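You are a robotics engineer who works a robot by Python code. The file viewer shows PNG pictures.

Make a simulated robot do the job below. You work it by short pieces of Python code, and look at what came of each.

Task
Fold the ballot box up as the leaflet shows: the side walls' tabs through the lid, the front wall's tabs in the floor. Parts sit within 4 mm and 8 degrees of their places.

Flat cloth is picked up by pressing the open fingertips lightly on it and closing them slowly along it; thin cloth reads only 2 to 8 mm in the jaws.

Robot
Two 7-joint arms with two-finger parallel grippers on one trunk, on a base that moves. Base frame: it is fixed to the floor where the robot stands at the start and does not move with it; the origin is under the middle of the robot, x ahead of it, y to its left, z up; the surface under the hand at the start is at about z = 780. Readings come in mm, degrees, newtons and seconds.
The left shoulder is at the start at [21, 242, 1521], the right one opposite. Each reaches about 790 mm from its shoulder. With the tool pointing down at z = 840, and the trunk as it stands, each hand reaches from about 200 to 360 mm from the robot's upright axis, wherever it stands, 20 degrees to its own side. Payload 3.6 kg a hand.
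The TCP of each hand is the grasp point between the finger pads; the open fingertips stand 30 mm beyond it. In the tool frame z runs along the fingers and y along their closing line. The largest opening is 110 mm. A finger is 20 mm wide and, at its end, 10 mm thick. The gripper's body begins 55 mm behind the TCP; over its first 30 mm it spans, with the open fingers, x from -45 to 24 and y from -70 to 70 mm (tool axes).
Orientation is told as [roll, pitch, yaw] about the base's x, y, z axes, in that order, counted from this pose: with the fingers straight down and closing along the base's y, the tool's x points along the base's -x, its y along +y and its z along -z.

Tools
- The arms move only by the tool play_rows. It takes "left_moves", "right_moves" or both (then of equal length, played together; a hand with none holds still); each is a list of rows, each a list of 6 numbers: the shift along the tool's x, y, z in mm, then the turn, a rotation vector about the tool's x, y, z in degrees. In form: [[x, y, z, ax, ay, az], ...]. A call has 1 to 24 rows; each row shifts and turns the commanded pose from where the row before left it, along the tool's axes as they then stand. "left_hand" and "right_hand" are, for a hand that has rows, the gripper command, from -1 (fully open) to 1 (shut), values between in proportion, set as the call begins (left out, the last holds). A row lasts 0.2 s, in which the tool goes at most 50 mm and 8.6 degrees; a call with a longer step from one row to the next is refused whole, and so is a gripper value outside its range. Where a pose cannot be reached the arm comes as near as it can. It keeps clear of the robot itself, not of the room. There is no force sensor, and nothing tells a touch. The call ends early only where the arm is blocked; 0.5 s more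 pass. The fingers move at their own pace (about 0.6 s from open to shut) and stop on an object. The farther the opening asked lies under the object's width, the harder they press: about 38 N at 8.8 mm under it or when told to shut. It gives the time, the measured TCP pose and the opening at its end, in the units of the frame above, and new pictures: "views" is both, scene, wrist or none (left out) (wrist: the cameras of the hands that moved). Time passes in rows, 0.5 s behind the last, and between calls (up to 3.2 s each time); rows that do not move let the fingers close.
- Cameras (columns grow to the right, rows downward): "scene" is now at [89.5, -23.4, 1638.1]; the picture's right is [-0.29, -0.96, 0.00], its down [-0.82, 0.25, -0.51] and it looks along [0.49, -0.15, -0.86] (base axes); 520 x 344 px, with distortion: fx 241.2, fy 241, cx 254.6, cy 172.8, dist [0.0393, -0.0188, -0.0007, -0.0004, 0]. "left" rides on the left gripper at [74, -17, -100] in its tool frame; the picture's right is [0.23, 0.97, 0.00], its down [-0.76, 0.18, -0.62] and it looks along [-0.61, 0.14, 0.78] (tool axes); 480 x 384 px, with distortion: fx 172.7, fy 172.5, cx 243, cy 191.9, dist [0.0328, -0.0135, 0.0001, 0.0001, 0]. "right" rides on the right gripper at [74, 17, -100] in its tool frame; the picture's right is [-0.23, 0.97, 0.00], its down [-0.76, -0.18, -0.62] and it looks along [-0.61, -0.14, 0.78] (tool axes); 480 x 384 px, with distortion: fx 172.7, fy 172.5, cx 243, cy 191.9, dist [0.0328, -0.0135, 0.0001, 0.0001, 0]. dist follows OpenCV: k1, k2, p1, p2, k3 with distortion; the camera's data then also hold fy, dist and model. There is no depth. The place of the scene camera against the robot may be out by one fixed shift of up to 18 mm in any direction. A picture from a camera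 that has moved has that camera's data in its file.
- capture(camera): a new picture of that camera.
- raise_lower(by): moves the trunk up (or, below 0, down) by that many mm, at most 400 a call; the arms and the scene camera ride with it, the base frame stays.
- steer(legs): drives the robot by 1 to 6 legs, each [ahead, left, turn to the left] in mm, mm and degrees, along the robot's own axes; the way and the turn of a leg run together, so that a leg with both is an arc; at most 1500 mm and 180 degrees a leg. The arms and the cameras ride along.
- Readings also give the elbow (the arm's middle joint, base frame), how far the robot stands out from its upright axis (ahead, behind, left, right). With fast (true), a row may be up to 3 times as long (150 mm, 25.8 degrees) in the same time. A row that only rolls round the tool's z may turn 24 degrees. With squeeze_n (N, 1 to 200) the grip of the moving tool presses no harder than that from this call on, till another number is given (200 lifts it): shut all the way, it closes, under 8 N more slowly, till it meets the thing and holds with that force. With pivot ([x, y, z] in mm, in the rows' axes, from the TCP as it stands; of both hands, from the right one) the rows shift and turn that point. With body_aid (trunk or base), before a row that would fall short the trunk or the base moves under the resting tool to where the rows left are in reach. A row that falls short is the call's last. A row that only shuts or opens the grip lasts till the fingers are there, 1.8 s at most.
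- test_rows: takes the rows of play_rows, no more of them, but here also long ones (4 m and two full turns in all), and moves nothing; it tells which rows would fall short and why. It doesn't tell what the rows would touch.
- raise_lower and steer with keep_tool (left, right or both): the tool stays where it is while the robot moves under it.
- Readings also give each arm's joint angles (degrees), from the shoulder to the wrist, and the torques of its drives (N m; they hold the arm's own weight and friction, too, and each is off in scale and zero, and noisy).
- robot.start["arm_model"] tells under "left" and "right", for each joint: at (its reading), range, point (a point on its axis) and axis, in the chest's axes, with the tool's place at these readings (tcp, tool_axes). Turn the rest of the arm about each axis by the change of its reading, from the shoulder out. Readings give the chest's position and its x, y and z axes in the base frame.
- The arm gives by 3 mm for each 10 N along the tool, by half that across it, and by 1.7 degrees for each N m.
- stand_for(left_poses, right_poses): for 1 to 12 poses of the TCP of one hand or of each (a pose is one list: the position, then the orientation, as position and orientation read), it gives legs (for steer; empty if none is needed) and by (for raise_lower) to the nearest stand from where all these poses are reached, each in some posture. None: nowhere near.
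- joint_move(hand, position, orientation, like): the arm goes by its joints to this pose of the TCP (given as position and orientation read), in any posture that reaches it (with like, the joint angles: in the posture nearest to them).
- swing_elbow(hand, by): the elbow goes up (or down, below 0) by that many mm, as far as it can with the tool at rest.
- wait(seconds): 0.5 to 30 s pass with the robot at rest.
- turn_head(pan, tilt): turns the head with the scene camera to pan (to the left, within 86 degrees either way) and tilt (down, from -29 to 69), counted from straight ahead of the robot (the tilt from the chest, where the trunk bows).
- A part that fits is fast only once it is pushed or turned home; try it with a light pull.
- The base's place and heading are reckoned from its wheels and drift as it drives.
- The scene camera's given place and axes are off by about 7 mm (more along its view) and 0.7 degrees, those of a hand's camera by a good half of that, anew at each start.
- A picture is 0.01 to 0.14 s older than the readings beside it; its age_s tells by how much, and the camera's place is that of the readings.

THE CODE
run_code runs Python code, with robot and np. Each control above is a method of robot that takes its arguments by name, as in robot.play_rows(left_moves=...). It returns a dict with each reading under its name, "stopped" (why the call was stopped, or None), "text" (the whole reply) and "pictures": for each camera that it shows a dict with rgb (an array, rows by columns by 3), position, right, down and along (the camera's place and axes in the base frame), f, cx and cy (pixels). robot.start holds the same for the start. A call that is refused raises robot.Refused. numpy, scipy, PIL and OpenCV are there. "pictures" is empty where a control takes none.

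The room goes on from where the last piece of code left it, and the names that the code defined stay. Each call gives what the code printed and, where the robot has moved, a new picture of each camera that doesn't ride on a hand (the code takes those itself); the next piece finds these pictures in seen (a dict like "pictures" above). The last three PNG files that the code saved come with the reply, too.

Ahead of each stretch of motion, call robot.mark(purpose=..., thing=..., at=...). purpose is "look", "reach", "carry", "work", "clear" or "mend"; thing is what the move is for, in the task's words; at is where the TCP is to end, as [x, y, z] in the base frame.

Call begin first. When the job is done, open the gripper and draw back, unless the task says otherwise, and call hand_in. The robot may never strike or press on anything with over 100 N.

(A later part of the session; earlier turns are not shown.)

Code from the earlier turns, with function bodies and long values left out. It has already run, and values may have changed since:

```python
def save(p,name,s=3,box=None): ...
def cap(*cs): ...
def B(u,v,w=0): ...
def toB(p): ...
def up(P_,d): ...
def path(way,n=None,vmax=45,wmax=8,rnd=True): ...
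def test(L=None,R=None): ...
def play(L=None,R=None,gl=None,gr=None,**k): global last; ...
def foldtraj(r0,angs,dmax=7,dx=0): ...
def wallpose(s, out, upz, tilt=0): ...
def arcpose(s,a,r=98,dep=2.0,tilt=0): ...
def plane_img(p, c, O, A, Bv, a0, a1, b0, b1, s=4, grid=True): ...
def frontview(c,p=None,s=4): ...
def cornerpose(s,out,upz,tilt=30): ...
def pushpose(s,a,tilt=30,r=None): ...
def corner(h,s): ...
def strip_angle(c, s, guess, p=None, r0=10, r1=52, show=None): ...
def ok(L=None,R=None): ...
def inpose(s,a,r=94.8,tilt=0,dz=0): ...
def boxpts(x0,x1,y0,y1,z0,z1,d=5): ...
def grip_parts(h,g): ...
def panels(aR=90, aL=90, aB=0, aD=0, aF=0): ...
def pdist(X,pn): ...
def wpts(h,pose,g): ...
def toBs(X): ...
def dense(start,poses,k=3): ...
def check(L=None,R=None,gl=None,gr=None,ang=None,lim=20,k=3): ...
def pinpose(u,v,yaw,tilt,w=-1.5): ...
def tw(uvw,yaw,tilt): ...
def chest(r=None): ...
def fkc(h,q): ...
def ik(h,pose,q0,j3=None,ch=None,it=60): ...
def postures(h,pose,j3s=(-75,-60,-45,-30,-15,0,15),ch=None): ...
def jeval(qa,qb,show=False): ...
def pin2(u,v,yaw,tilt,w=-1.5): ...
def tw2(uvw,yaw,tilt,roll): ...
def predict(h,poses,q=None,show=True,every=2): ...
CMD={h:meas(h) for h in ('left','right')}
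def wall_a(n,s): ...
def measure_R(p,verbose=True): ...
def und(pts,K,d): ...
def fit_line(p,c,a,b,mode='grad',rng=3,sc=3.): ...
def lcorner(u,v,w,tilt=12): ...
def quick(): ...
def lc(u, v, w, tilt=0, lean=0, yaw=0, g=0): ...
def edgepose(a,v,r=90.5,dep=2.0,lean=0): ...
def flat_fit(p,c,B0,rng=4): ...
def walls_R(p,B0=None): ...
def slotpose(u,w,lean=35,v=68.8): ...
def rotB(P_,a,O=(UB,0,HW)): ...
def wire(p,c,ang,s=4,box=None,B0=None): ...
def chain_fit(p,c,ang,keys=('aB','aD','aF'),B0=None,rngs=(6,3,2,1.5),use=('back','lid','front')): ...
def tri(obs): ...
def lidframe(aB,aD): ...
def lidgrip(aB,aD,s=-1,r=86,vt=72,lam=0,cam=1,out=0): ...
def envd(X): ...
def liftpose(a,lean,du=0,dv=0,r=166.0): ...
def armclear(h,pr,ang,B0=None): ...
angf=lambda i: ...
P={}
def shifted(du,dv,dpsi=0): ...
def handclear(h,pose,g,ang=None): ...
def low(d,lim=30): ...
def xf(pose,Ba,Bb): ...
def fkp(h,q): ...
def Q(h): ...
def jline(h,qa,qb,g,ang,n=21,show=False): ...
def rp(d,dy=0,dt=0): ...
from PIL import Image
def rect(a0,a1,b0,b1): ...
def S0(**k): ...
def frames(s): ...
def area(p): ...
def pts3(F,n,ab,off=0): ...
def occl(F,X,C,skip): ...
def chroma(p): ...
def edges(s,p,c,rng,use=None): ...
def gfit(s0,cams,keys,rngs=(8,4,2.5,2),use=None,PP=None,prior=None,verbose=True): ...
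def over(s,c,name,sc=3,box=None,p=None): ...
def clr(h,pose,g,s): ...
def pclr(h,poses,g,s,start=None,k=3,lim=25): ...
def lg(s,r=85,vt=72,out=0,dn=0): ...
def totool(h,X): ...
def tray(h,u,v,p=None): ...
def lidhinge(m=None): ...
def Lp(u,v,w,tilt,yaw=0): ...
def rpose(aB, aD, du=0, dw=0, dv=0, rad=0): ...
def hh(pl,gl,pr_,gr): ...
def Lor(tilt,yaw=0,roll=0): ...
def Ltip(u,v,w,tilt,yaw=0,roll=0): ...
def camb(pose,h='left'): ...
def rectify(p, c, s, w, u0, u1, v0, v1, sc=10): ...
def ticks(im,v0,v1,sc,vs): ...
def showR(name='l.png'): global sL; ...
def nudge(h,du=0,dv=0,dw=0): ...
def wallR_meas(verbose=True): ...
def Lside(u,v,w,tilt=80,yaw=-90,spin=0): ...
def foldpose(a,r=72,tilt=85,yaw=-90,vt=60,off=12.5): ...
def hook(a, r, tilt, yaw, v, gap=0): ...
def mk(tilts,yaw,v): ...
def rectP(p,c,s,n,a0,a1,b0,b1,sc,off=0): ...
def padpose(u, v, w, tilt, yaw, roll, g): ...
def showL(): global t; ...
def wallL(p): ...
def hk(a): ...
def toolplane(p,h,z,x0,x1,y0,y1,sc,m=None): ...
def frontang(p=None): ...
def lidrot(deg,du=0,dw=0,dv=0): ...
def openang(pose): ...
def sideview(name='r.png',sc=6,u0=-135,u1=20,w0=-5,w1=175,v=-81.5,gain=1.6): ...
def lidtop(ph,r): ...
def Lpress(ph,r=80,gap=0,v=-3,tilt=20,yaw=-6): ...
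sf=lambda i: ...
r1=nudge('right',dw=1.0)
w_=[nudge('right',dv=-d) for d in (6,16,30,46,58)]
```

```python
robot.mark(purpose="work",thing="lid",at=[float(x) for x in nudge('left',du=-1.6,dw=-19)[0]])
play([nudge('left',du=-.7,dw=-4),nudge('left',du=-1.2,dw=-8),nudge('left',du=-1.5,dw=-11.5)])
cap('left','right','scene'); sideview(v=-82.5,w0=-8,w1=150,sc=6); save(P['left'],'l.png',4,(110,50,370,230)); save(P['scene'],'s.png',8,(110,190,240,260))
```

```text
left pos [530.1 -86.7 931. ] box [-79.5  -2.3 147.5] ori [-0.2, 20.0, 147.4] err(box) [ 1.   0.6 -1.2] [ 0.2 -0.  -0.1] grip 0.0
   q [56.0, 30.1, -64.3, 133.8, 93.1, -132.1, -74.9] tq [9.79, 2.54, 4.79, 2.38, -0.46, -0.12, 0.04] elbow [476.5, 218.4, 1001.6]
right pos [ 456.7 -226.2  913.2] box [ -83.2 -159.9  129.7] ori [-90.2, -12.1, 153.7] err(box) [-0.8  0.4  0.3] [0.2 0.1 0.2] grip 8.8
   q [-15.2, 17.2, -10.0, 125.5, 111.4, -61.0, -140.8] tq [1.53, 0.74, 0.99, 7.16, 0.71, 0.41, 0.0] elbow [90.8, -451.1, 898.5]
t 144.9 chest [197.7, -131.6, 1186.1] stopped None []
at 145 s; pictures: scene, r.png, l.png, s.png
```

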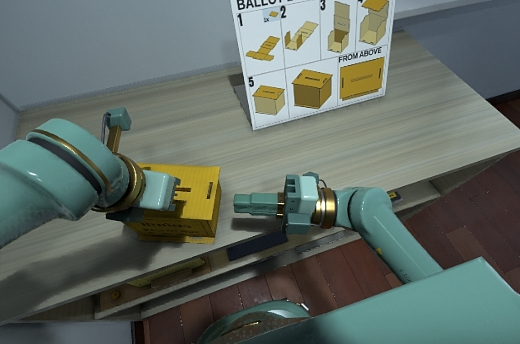

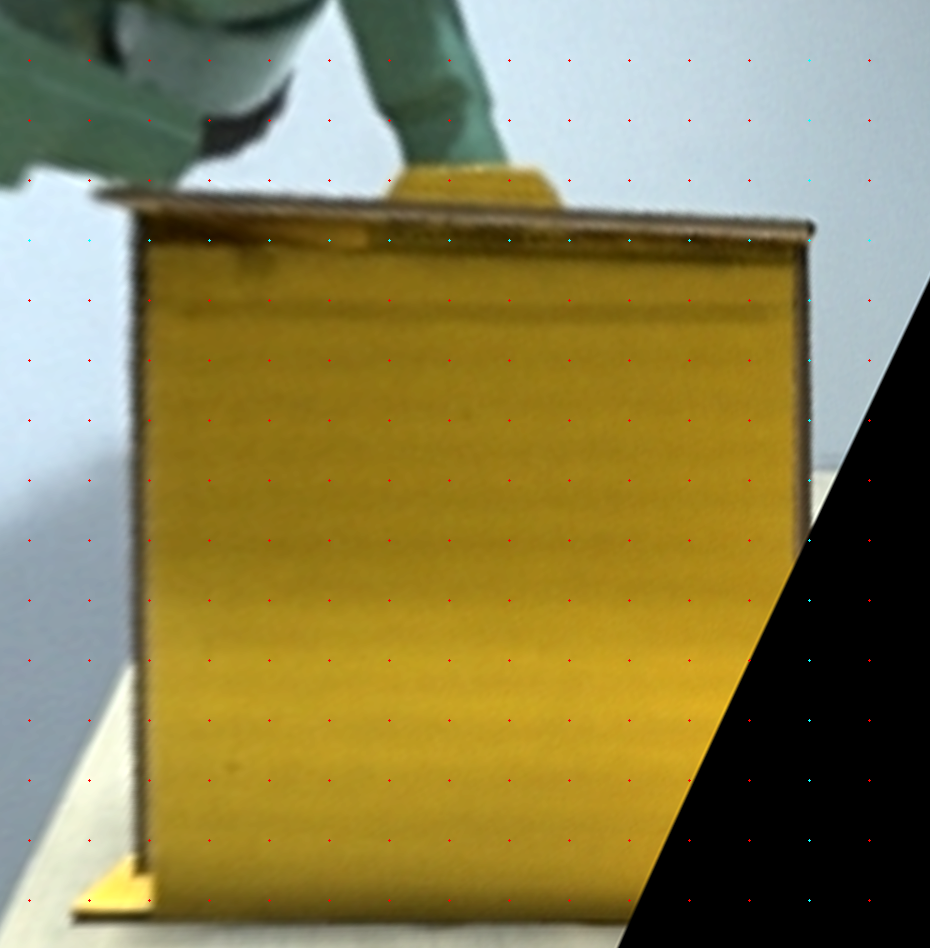

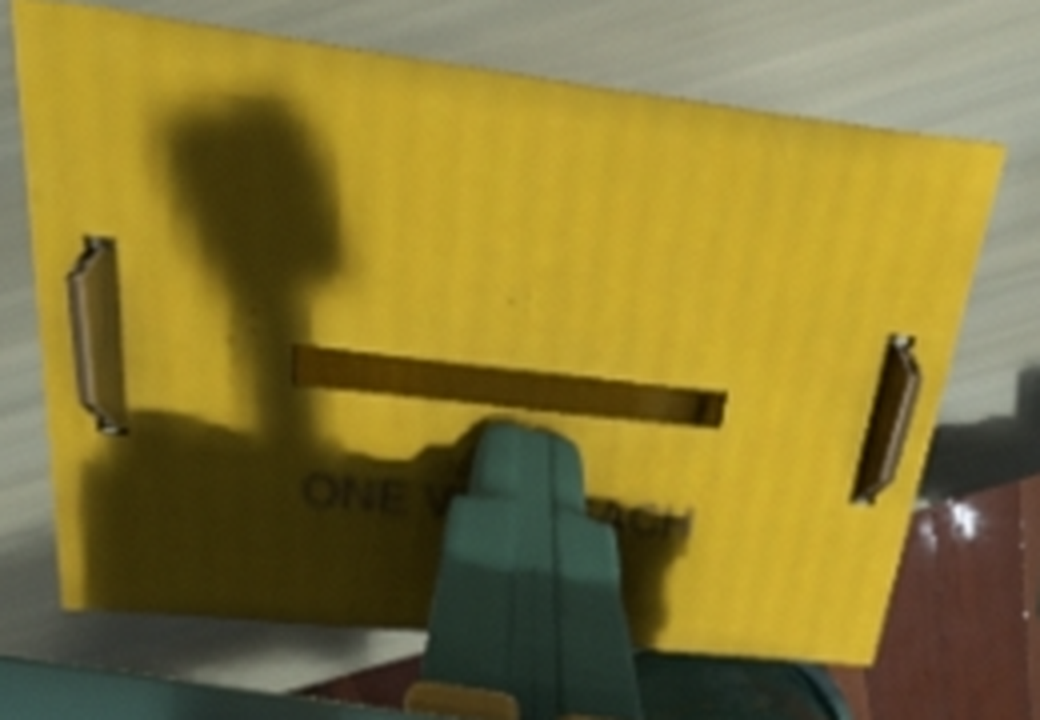

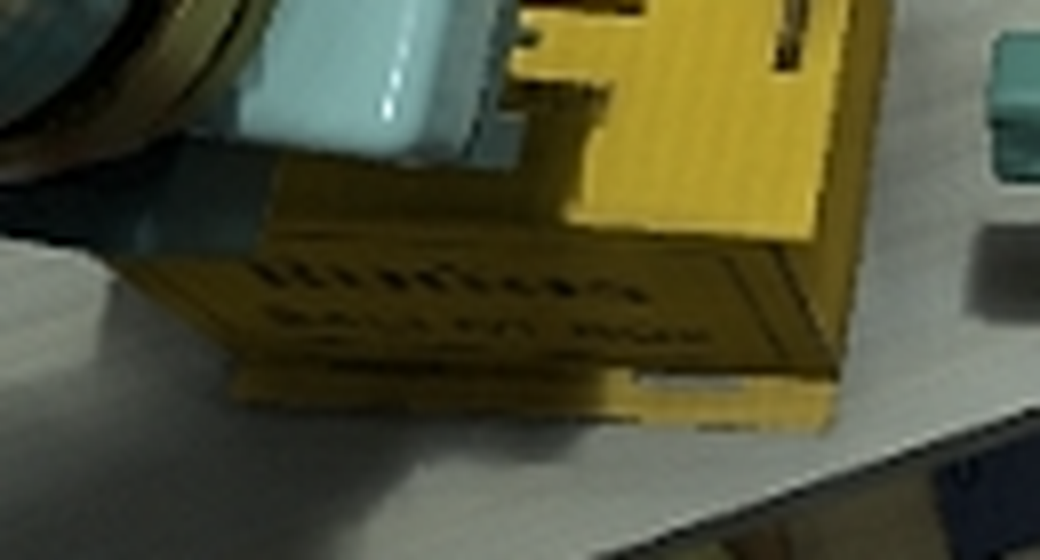

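```python
play([nudge('left',dw=-2.5),nudge('left',dw=-4.5),nudge('left',dw=-7)])
cap('left','right','scene'); sideview(v=-82.5,w0=-8,w1=150,sc=6); save(P['left'],'l.png',4,(110,40,370,230)); save(P['scene'],'s.png',8,(110,190,240,260))
```

```text
left pos [530.1 -85.7 928.2] box [-79.9  -1.4 144.7] ori [-0.3, 20.3, 147.4] err(box) [0.5 1.5 3. ] [ 0.2 -0.3 -0.1] grip 0.0
   q [55.1, 30.2, -64.2, 133.8, 91.6, -131.5, -75.9] tq [7.01, 3.74, 2.28, 1.03, 0.2, -0.03, 0.07] elbow [470.0, 216.8, 1000.5]
right pos [ 456.1 -226.3  913. ] box [ -83.7 -160.2  129.5] ori [-90.2, -12.1, 153.7] err(box) [-1.3  0.   0.1] [0.2 0.1 0.2] grip 8.8
   q [-15.3, 17.2, -10.0, 125.4, 111.4, -61.0, -140.9] tq [0.9, 0.86, 1.18, 7.34, 0.8, 0.39, -0.06] elbow [90.8, -451.1, 898.5]
t 145.9 chest [197.1, -131.7, 1186.2] stopped None []
at 146 s; pictures: scene, r.png, l.png, s.png
```

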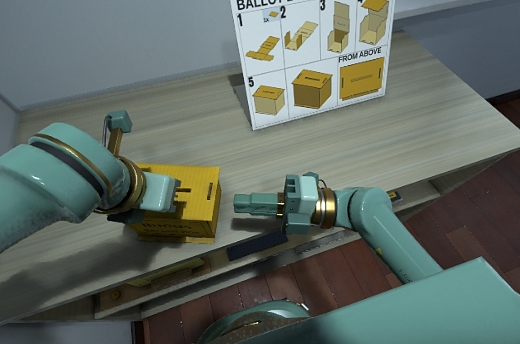

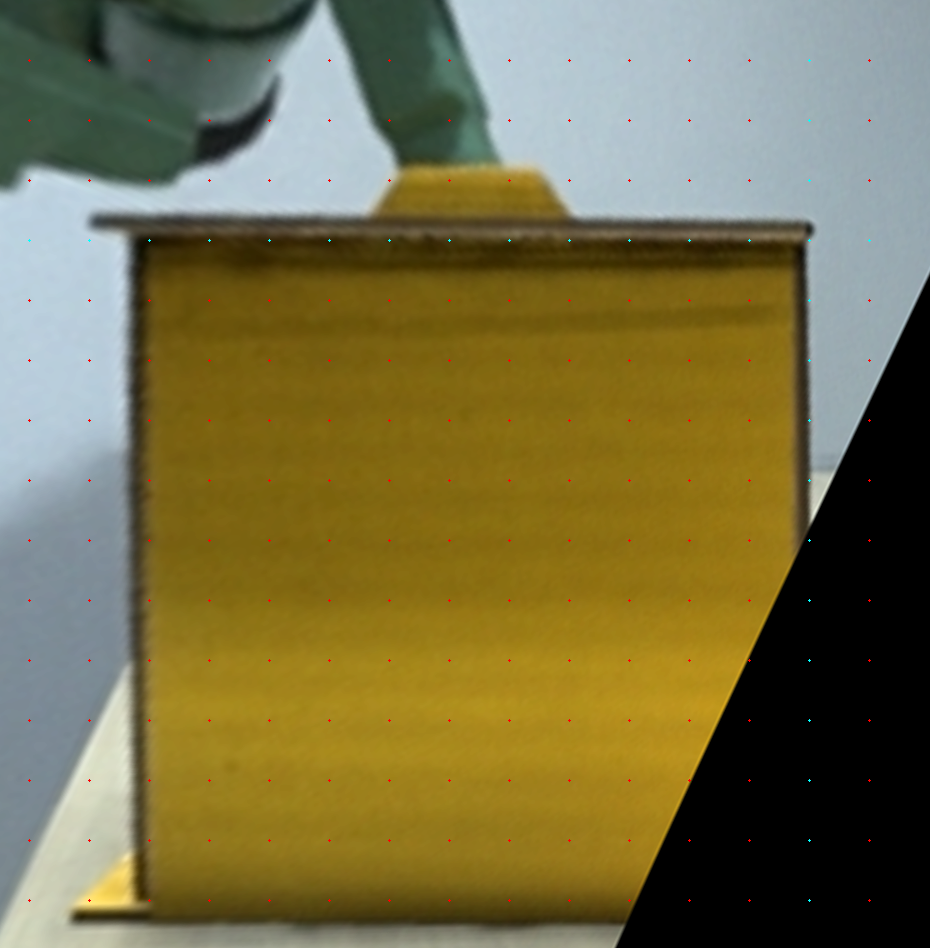

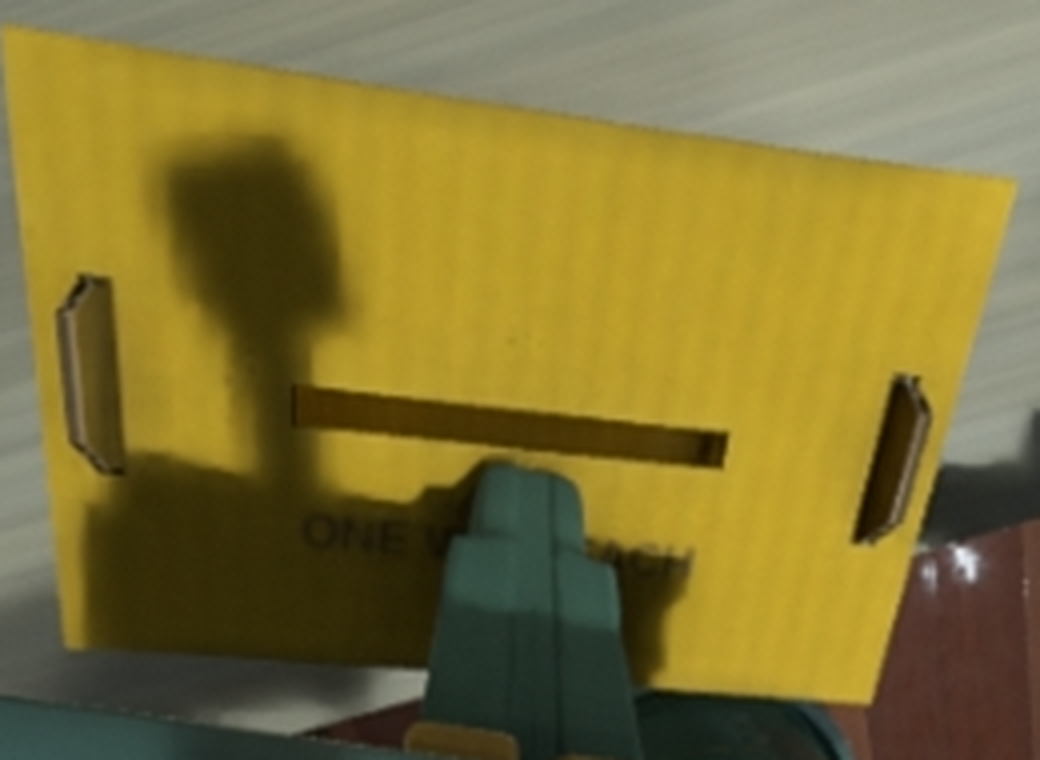

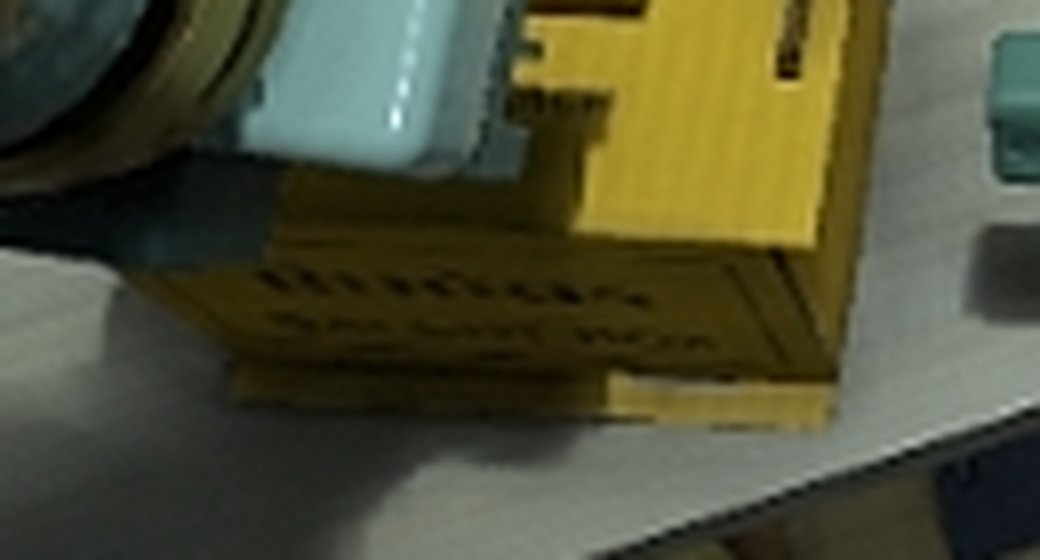

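```python
r=robot.wait(seconds=3.0); last=r
PH=dict(P)
robot.mark(purpose="clear",thing="lid",at=[float(x) for x in nudge('left',dw=9)[0]])
play([nudge('left',dw=3),nudge('left',dw=6),nudge('left',dw=9)])
cap('left','right','scene'); sideview(v=-82.5,w0=-8,w1=150,sc=6); save(P['left'],'l.png',4,(110,40,370,230)); save(P['scene'],'s.png',8,(110,190,240,260))
```

```text
left pos [530.3 -85.1 934. ] box [-80.   -0.8 150.5] ori [-0.3, 20.0, 147.4] err(box) [ 0.5  2.1 -0.2] [ 0.3 -0.  -0.1] grip 0.0
   q [55.9, 29.9, -63.7, 134.1, 93.8, -133.1, -74.4] tq [10.58, 2.22, 5.15, 3.21, -0.31, -0.14, 0.1] elbow [475.8, 217.3, 998.3]
right pos [ 456.6 -226.3  913.3] box [ -83.2 -160.   129.8] ori [-90.2, -12.1, 153.6] err(box) [-0.9  0.2  0.4] [0.2 0.1 0.1] grip 8.8
   q [-15.3, 17.3, -10.0, 125.8, 111.3, -61.0, -140.6] tq [1.59, 1.24, 0.92, 6.99, 0.8, 0.37, -0.03] elbow [87.7, -449.5, 899.2]
t 150.0 chest [199.7, -130.4, 1186.7] stopped None []
at 150 s; pictures: scene, r.png, l.png, s.png
```

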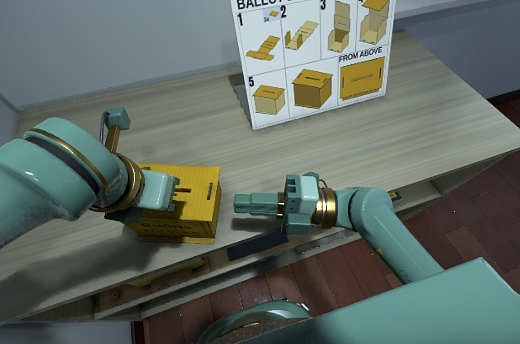

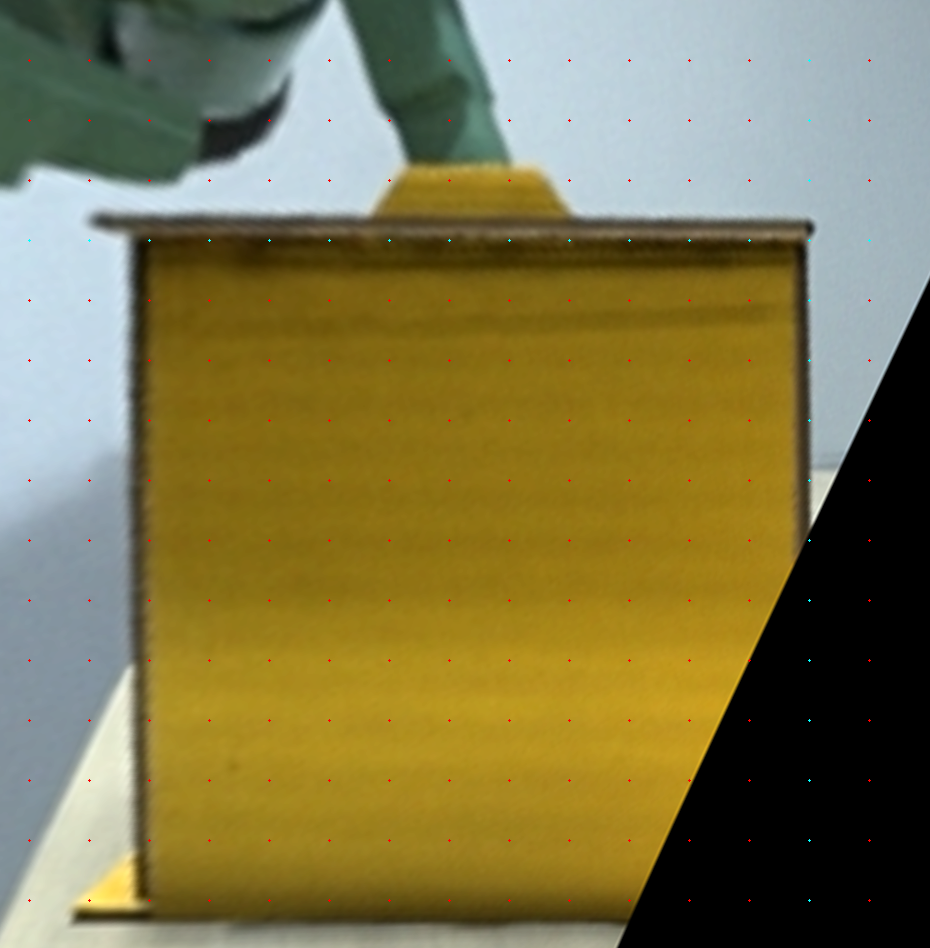

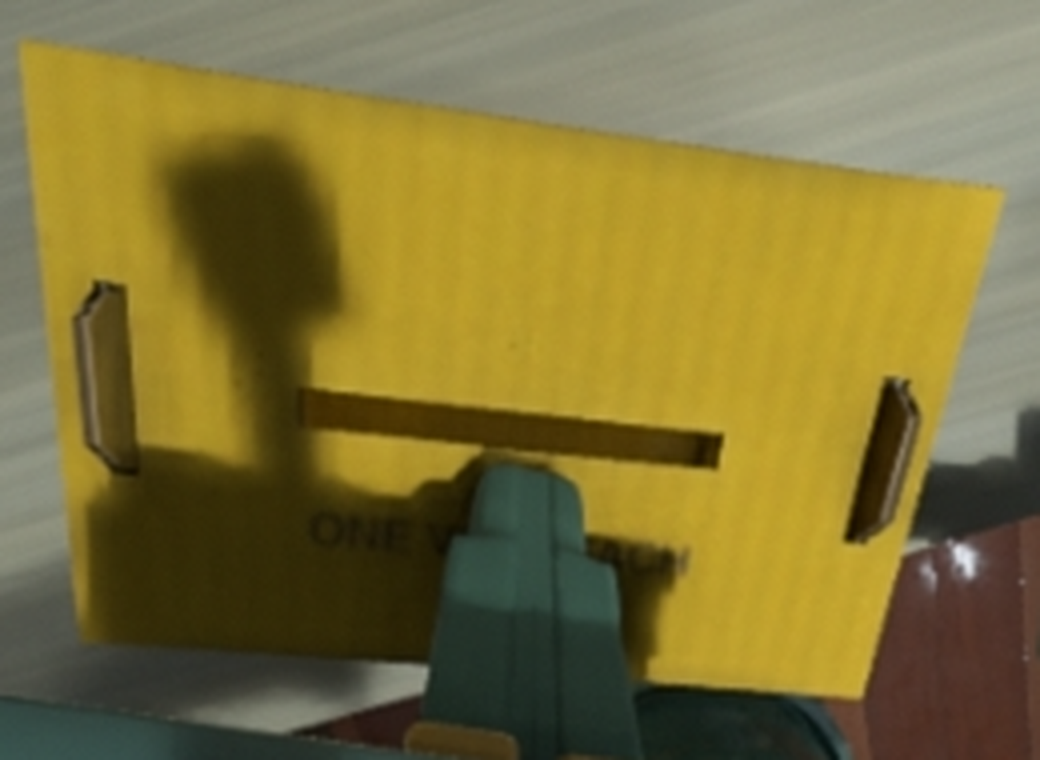

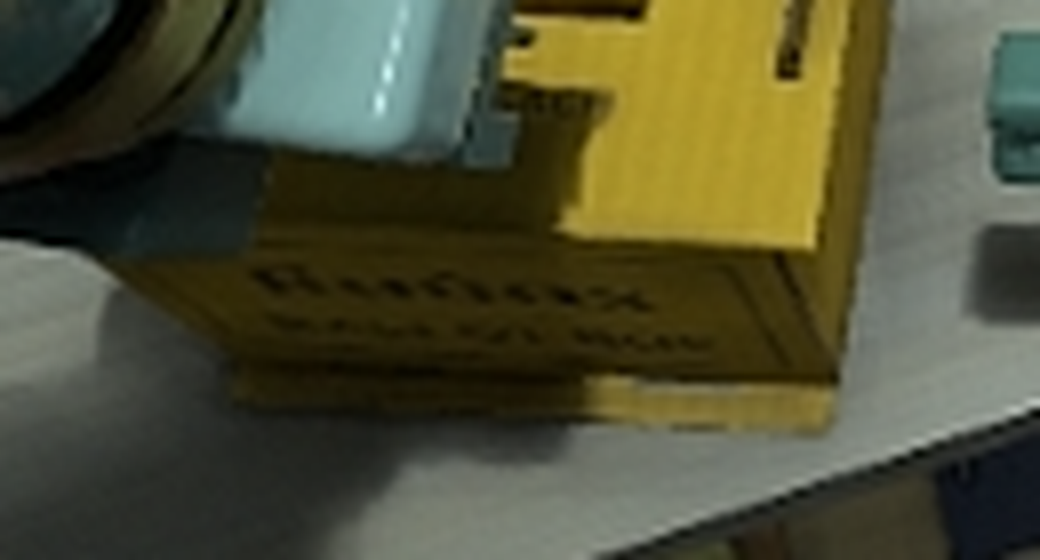

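```python
sC=S0(x=600.5,y=-119.2,aB=90,aD=89.6,aF=90.4)
L0=CMD['left']; R0_=CMD['right']
LE=Ltip(-45,-15,255,20,-6)
for du,dv,dw in [(-75,-50,0),(-50,-50,0),(-40,-70,0),(0,-70,20)]:
    RE=nudge('right',du=du,dv=dv,dw=dw)
    wl=path([L0,up(L0,30),LE],n=6); wr=path([R0_,RE],n=6)
    print(du,dv,[int(x[2][1]) for x in predict('left',wl,show=False)],np.round(camb(RE,'right')),pclr('left',wl,110,sC,lim=15),pclr('right',wr,110,sC,lim=30)); test(wl,wr)
save(P['right'],'r.png',3,(200,60,480,260))
```

```text
-75 -50 [214, 211, 203, 195, 189, 186] [ -89. -310.   97.] {'tips/R': (11.1, 0.3), 'tips/lid': (11.2, 0.3)} {}
every row is in reach
-50 -50 [214, 211, 203, 195, 189, 186] [ -64. -310.   97.] {'tips/R': (11.1, 0.3), 'tips/lid': (11.2, 0.3)} {}
every row is in reach
-40 -70 [214, 211, 203, 195, 189, 186] [ -54. -330.   97.] {'tips/R': (11.1, 0.3), 'tips/lid': (11.2, 0.3)} {}
every row is in reach
0 -70 [214, 211, 203, 195, 189, 186] [ -14. -330.  117.] {'tips/R': (11.1, 0.3), 'tips/lid': (11.2, 0.3)} {}
every row is in reach
at 150 s; pictures: scene, r.png
```

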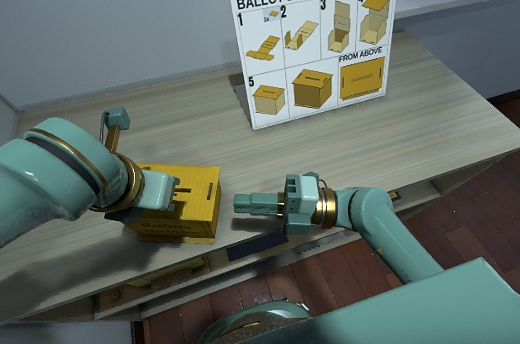

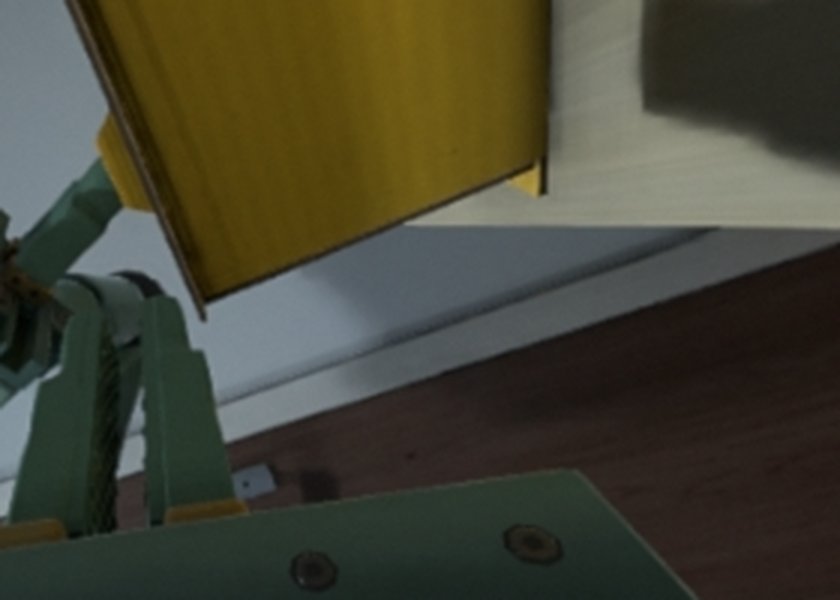

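```python
def avg(c,n=6):
    ims=[]
    for i in range(n):
        cap(c); ims.append(P[c]['rgb'].astype(float))
    p=dict(P[c]); p['rgb']=np.clip(np.mean(ims,0),0,255).astype(np.uint8); P[c]=p
avg('right'); avg('scene')
sideview('r.png',sc=24,u0=-130,u1=-90,w0=-10,w1=20,v=-82.5,gain=1.5)
sC=gfit(S0(x=600.5,y=-119.2,aB=90,aD=89.6,aF=90.4),['scene'],['x','y','psi'],rngs=(5,3,2))
im=rectify(P['scene'],'scene',sC,0,-128,-90,-90,90,7); im=np.clip(im*2.0,0,255).astype(np.uint8)
for u in (-105.5,-111,-121):
    y=int((-90-u)*7); im[y,::12]=(255,0,0)
Image.fromarray(im).save('s.png')
```

```text
['scene'] x=604.5(0.3) y=-119.9(0.3) psi=-26.8(0.3) med 0.19 {'back': 6, 'lid': 4, 'floor': 45, 'front': 10}
at 150 s; pictures: r.png, s.png
```

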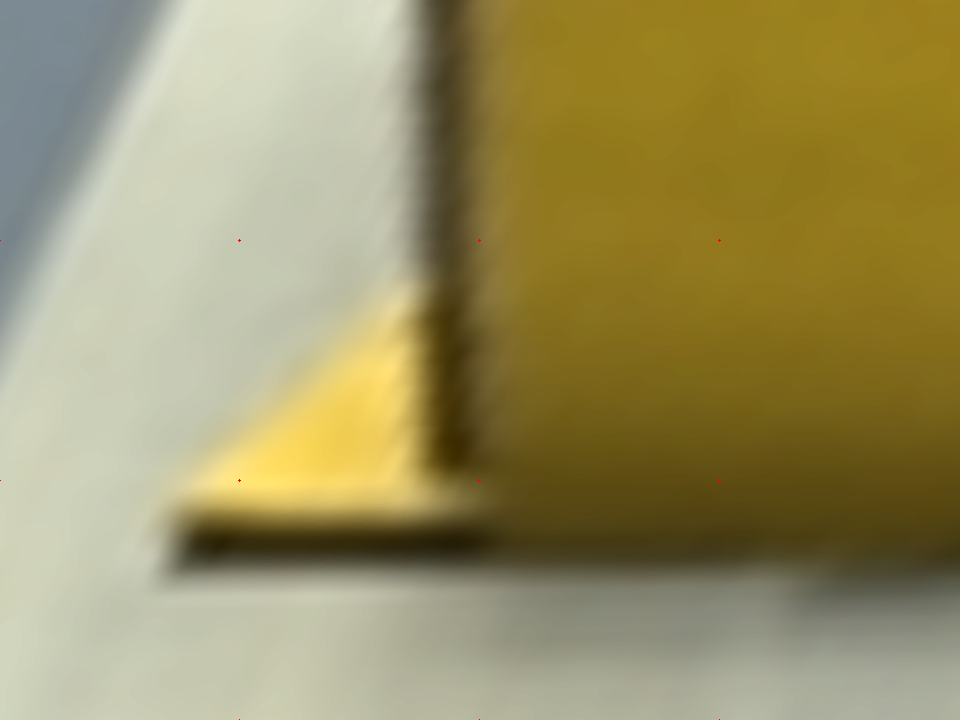

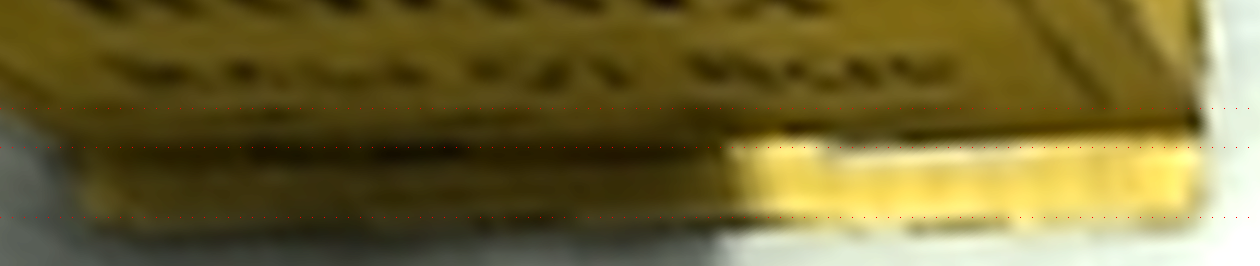

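```python
R0_=CMD['right']; b=toB(R0_[0]); print(np.round(b,1))
def Rat(u,v,w): return (B(u,v,w),R0_[1])
w_=[Rat(-86,-148,122),Rat(-90,-132,117.5),Rat(-91,-122,117),Rat(-91,-117,117)]
print(pclr('right',w_,24,dict(sC,x=601,y=-119.4),lim=12))
ok(None,w_)
robot.mark(purpose="reach",thing="lid",at=[float(x) for x in w_[-1][0]])
play(None,w_,gr=24)
cap('left','right','scene'); sideview(v=-82.5,w0=-8,w1=150,sc=6); save(P['left'],'l.png',4,(110,40,400,260))
```

```text
[ -82.3 -160.2  129.4]
{'tips/lid': (1.9, 3.3), 'tips/R': (6.1, 4.0), 'tips/front': (7.4, 4.0)}
every row is in reach
left pos [530.2 -85.  933.9] box [-80.1  -0.7 150.4] ori [-0.3, 20.0, 147.4] err(box) [ 0.3  2.2 -0.3] [ 0.3 -0.  -0.1] grip 0.0
   q [55.8, 30.0, -63.7, 134.1, 93.8, -133.0, -74.4] tq [9.67, 1.66, 5.1, 2.93, -0.37, -0.02, -0.02] elbow [477.6, 217.7, 999.2]
right pos [ 468.4 -183.8  901.1] box [ -91.6 -116.7  117.6] ori [-90.2, -12.1, 153.7] err(box) [-0.6  0.3  0.6] [0.2 0.1 0.2] grip 24.3
   q [-12.7, 11.8, -15.8, 122.2, 103.8, -59.0, -141.1] tq [1.35, -0.44, 0.17, 7.53, 0.66, 0.43, 0.03] elbow [101.4, -422.0, 887.0]
t 151.1 chest [199.6, -130.3, 1186.8] stopped None []
at 151 s; pictures: scene, r.png, l.png
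```

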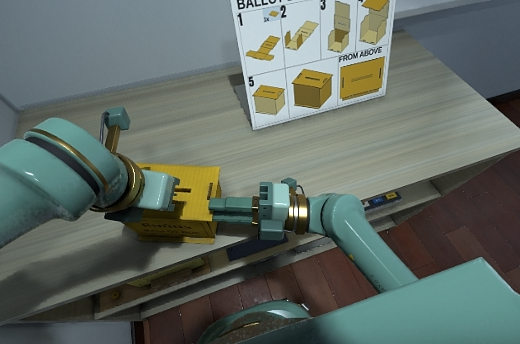

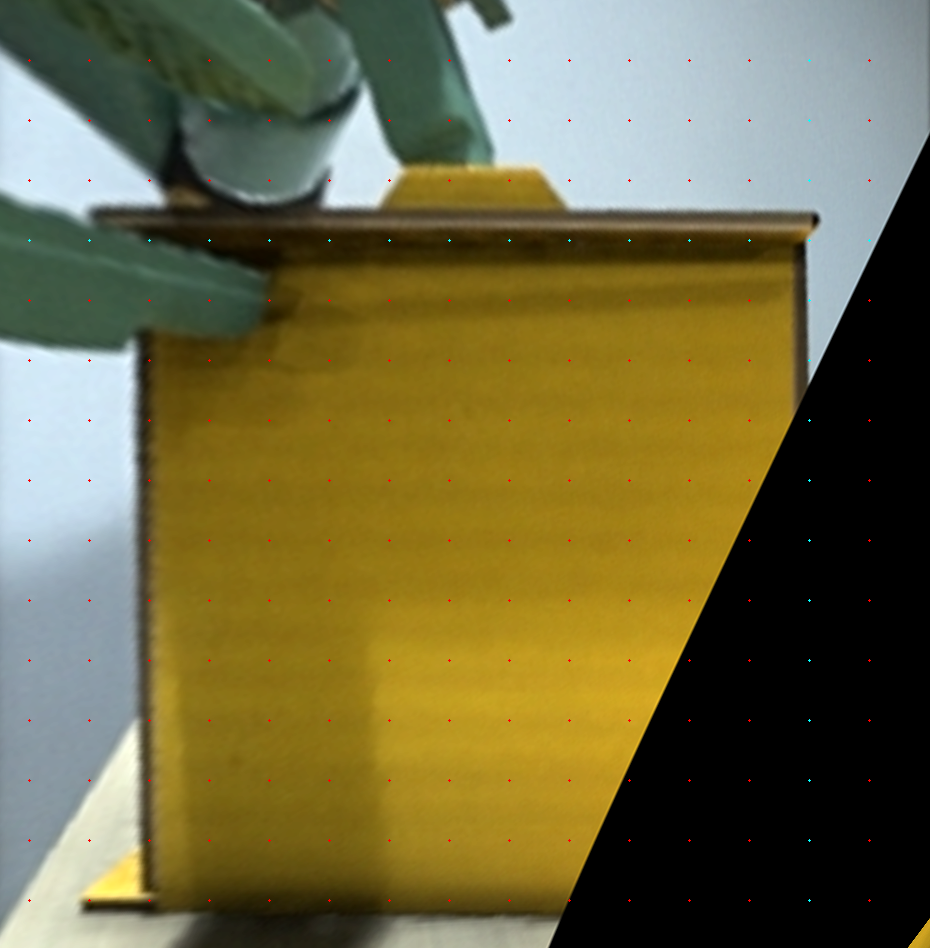

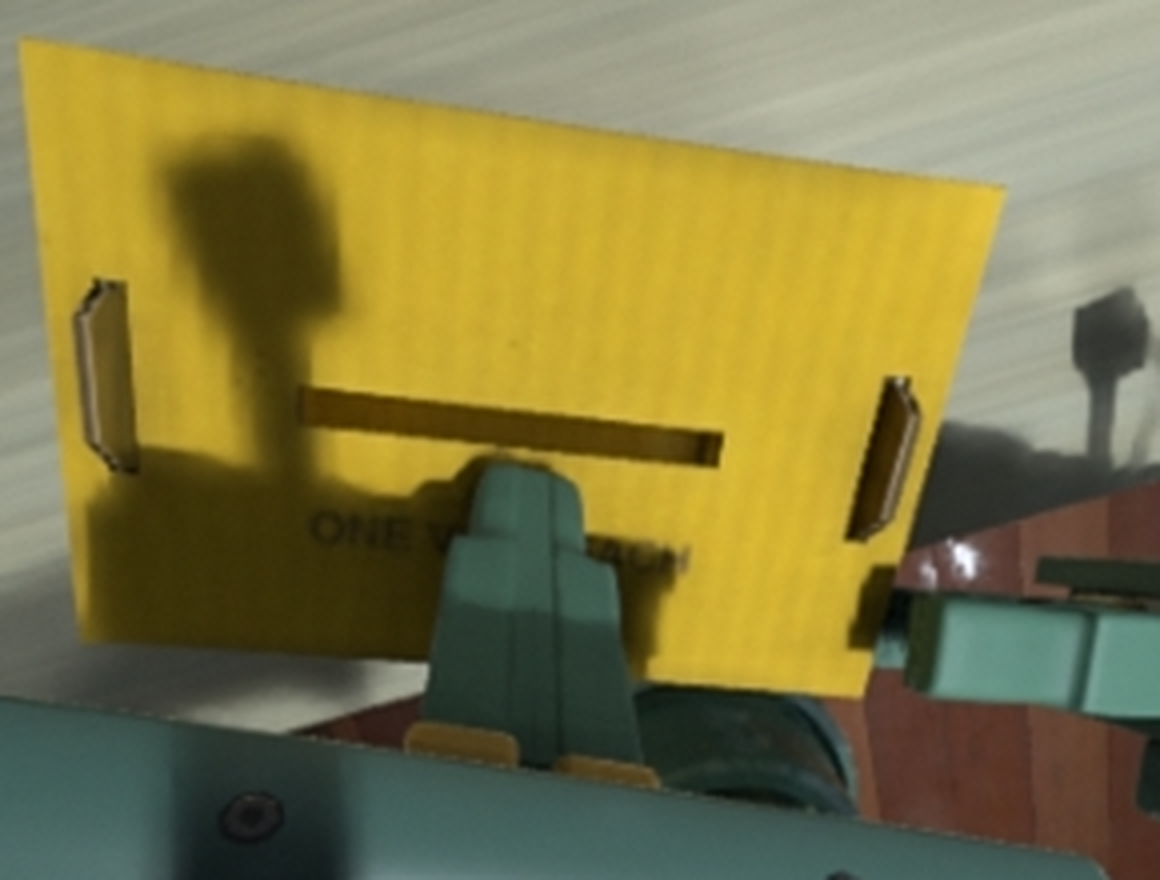

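```python
robot.mark(purpose="work",thing="lid",at=[float(x) for x in nudge('right',dw=6.5)[0]])
Rb_=CMD['right']
play(None,[nudge('right',dw=3.5),nudge('right',dw=6.5)])
cap('left','right','scene'); sideview(v=-82.5,w0=-8,w1=150,sc=6); save(P['left'],'l.png',4,(110,40,400,260))
```

```text
left pos [530.1 -85.  933.8] box [-80.2  -0.8 150.3] ori [-0.3, 20.0, 147.4] err(box) [ 0.2  2.1 -0.4] [ 0.3 -0.  -0.1] grip 0.0
   q [55.8, 30.0, -63.7, 134.1, 93.8, -133.0, -74.5] tq [10.05, 1.76, 5.42, 3.01, -0.36, -0.1, 0.01] elbow [477.6, 217.7, 999.2]
right pos [ 468.6 -184.3  906.3] box [ -91.2 -117.   122.8] ori [-90.1, -12.1, 153.6] err(box) [-0.2 -0.  -0.7] [0.1 0.1 0.1] grip 24.3
   q [-12.5, 12.1, -16.0, 123.4, 102.7, -58.8, -139.6] tq [1.35, -0.26, -0.06, 7.43, 0.75, 0.46, 0.03] elbow [101.0, -421.9, 884.5]
t 151.8 chest [199.6, -130.3, 1186.8] stopped None []
at 152 s; pictures: scene, r.png, l.png
```

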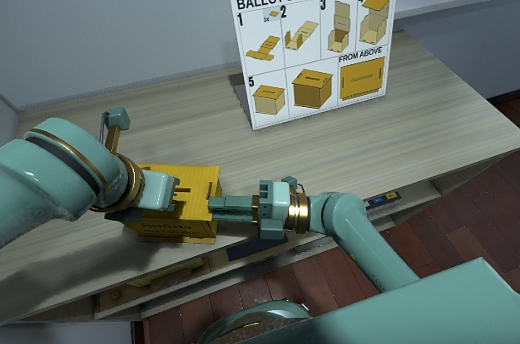

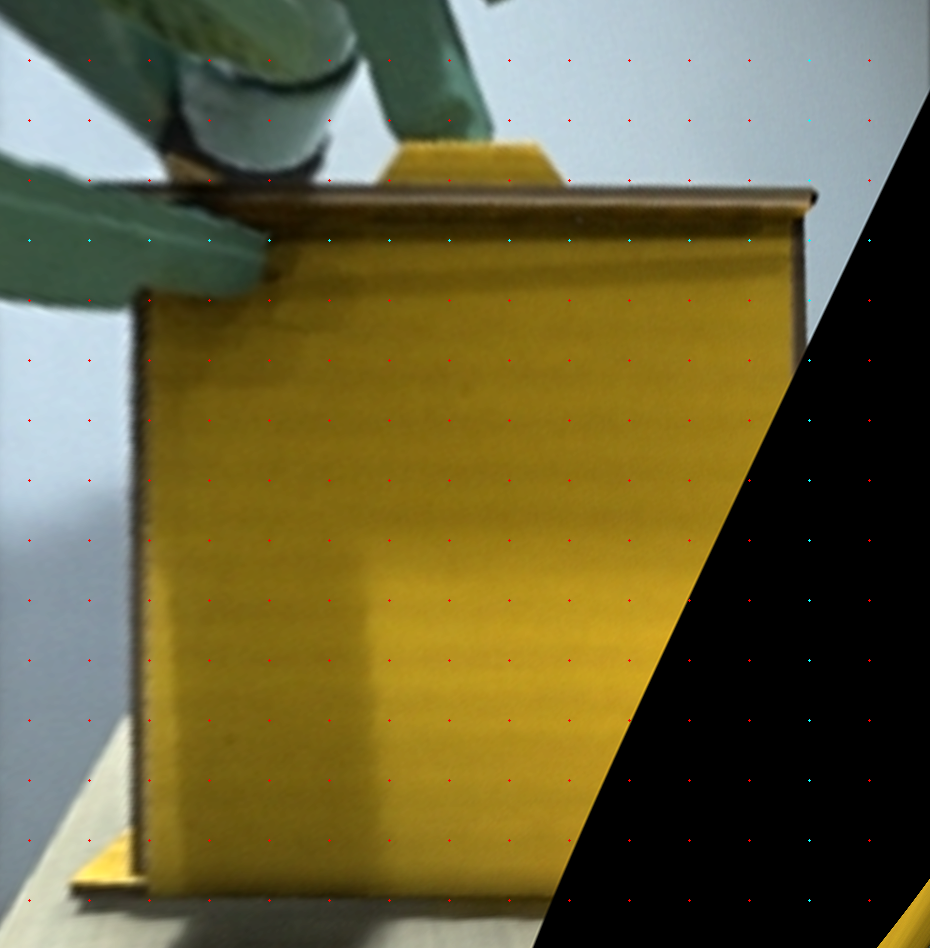

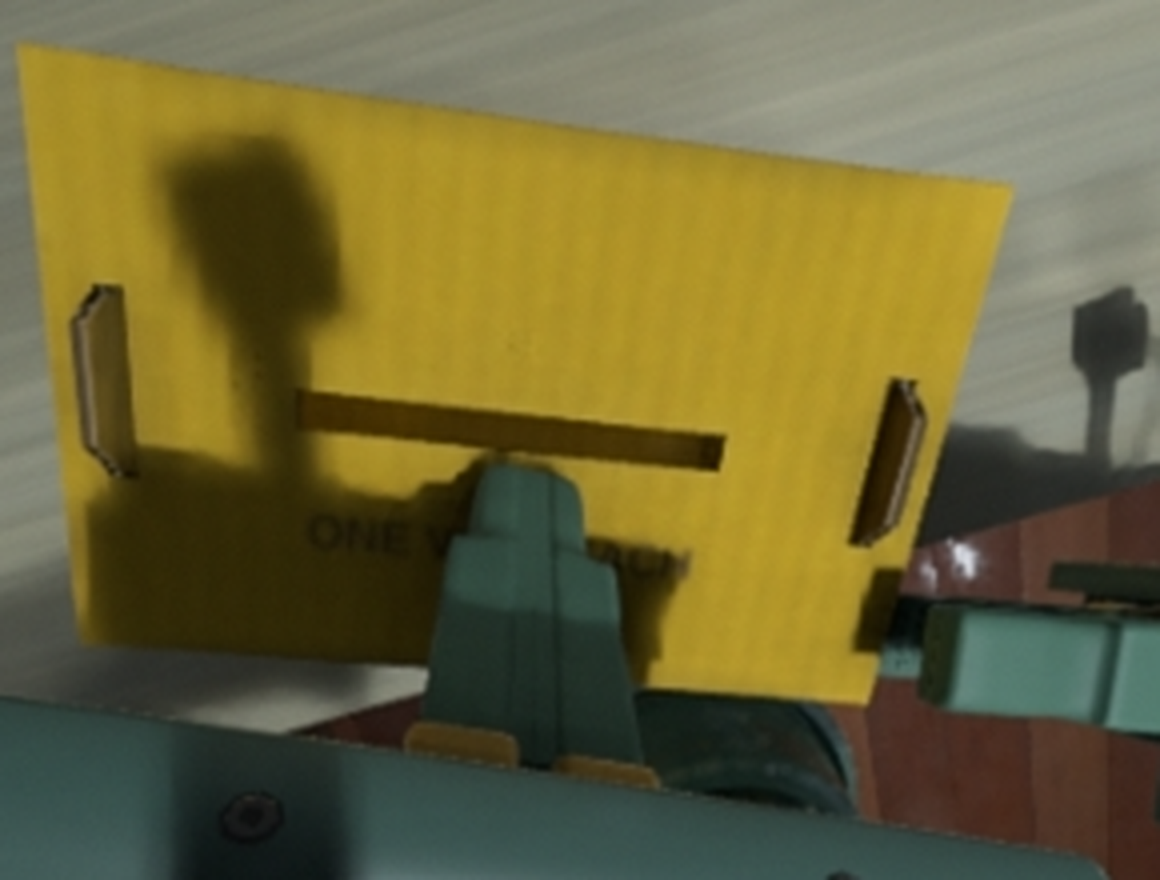

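```python
robot.mark(purpose="clear",thing="ballot box",at=[float(x) for x in B(-80,-225,145)])
play(None,[nudge('right',dw=-3.5),nudge('right',dw=-7.5),nudge('right',dw=-7.5,dv=-12)])
L0=CMD['left']; R0_=CMD['right']
wl=path([L0,up(L0,30),Ltip(-40,-10,270,20,-6)],n=6); wr=path([R0_,nudge('right',dv=-25),(B(-70,-230,145),R0_[1])],n=6)
print([int(x[2][1]) for x in predict('left',wl,show=False)],pclr('left',wl,100,sC,lim=15),pclr('right',wr,100,sC,lim=30))
ok(wl,wr)
play(wl,wr,gl=100,gr=100)
cap('left','right','scene'); save(P['scene'],'s.png',3,(0,0,400,300)); save(P['left'],'l.png',2); save(P['right'],'r.png',2)
```

```text
left pos [530.1 -85.  933.7] box [-80.2  -0.8 150.2] ori [-0.3, 20.0, 147.4] err(box) [ 0.2  2.1 -0.5] [ 0.3 -0.  -0.1] grip 0.0
   q [55.7, 30.0, -63.7, 134.0, 93.6, -133.0, -74.6] tq [10.27, 1.61, 5.26, 3.15, -0.33, -0.08, 0.01] elbow [477.6, 217.7, 999.2]
right pos [ 462.7 -194.4  900.4] box [ -92.  -128.7  116.9] ori [-90.1, -12.1, 153.6] err(box) [-1.   0.3  0.9] [0.1 0.1 0.1] grip 24.3
   q [-14.0, 12.6, -13.9, 122.6, 106.3, -60.4, -142.1] tq [2.04, -0.05, 0.35, 7.24, 0.69, 0.39, 0.05] elbow [93.4, -422.5, 890.4]
t 153.0 chest [199.7, -130.5, 1187.1] stopped None []
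[214, 210, 203, 196, 191, 188] {'tips/lid': (11.6, 0.3), 'tips/R': (14.5, 0.3)} {'tips/front': (21.3, 0.3), 'tips/R': (22.5, 0.3)}
every row is in reach
left pos [ 556.4 -104.7 1080.4] box [-47.9  -6.7 296.9] ori [-0.2, 19.7, 147.4] err(box) [ 2.3  2.2 -1.3] [ 0.2  0.3 -0.1] grip 99.7
   q [87.9, 26.3, -63.4, 126.8, 126.3, -135.1, -63.3] tq [12.56, 1.58, 6.52, 0.07, -0.45, -0.11, -0.02] elbow [541.0, 187.4, 1146.8]
right pos [ 438.4 -293.9  928.6] box [ -69.5 -228.6  145.1] ori [-90.1, -12.2, 153.6] err(box) [0.5 1.4 0.1] [0.1 0.2 0.1] grip 100.1
   q [-21.1, 25.9, 1.3, 128.0, 126.7, -64.7, -143.2] tq [1.32, 2.69, 2.1, 6.4, 0.77, 0.37, -0.04] elbow [62.6, -498.2, 925.3]
t 154.7 chest [198.7, -130.8, 1187.6] stopped None []
at 155 s; pictures: scene, s.png, l.png, r.png
```

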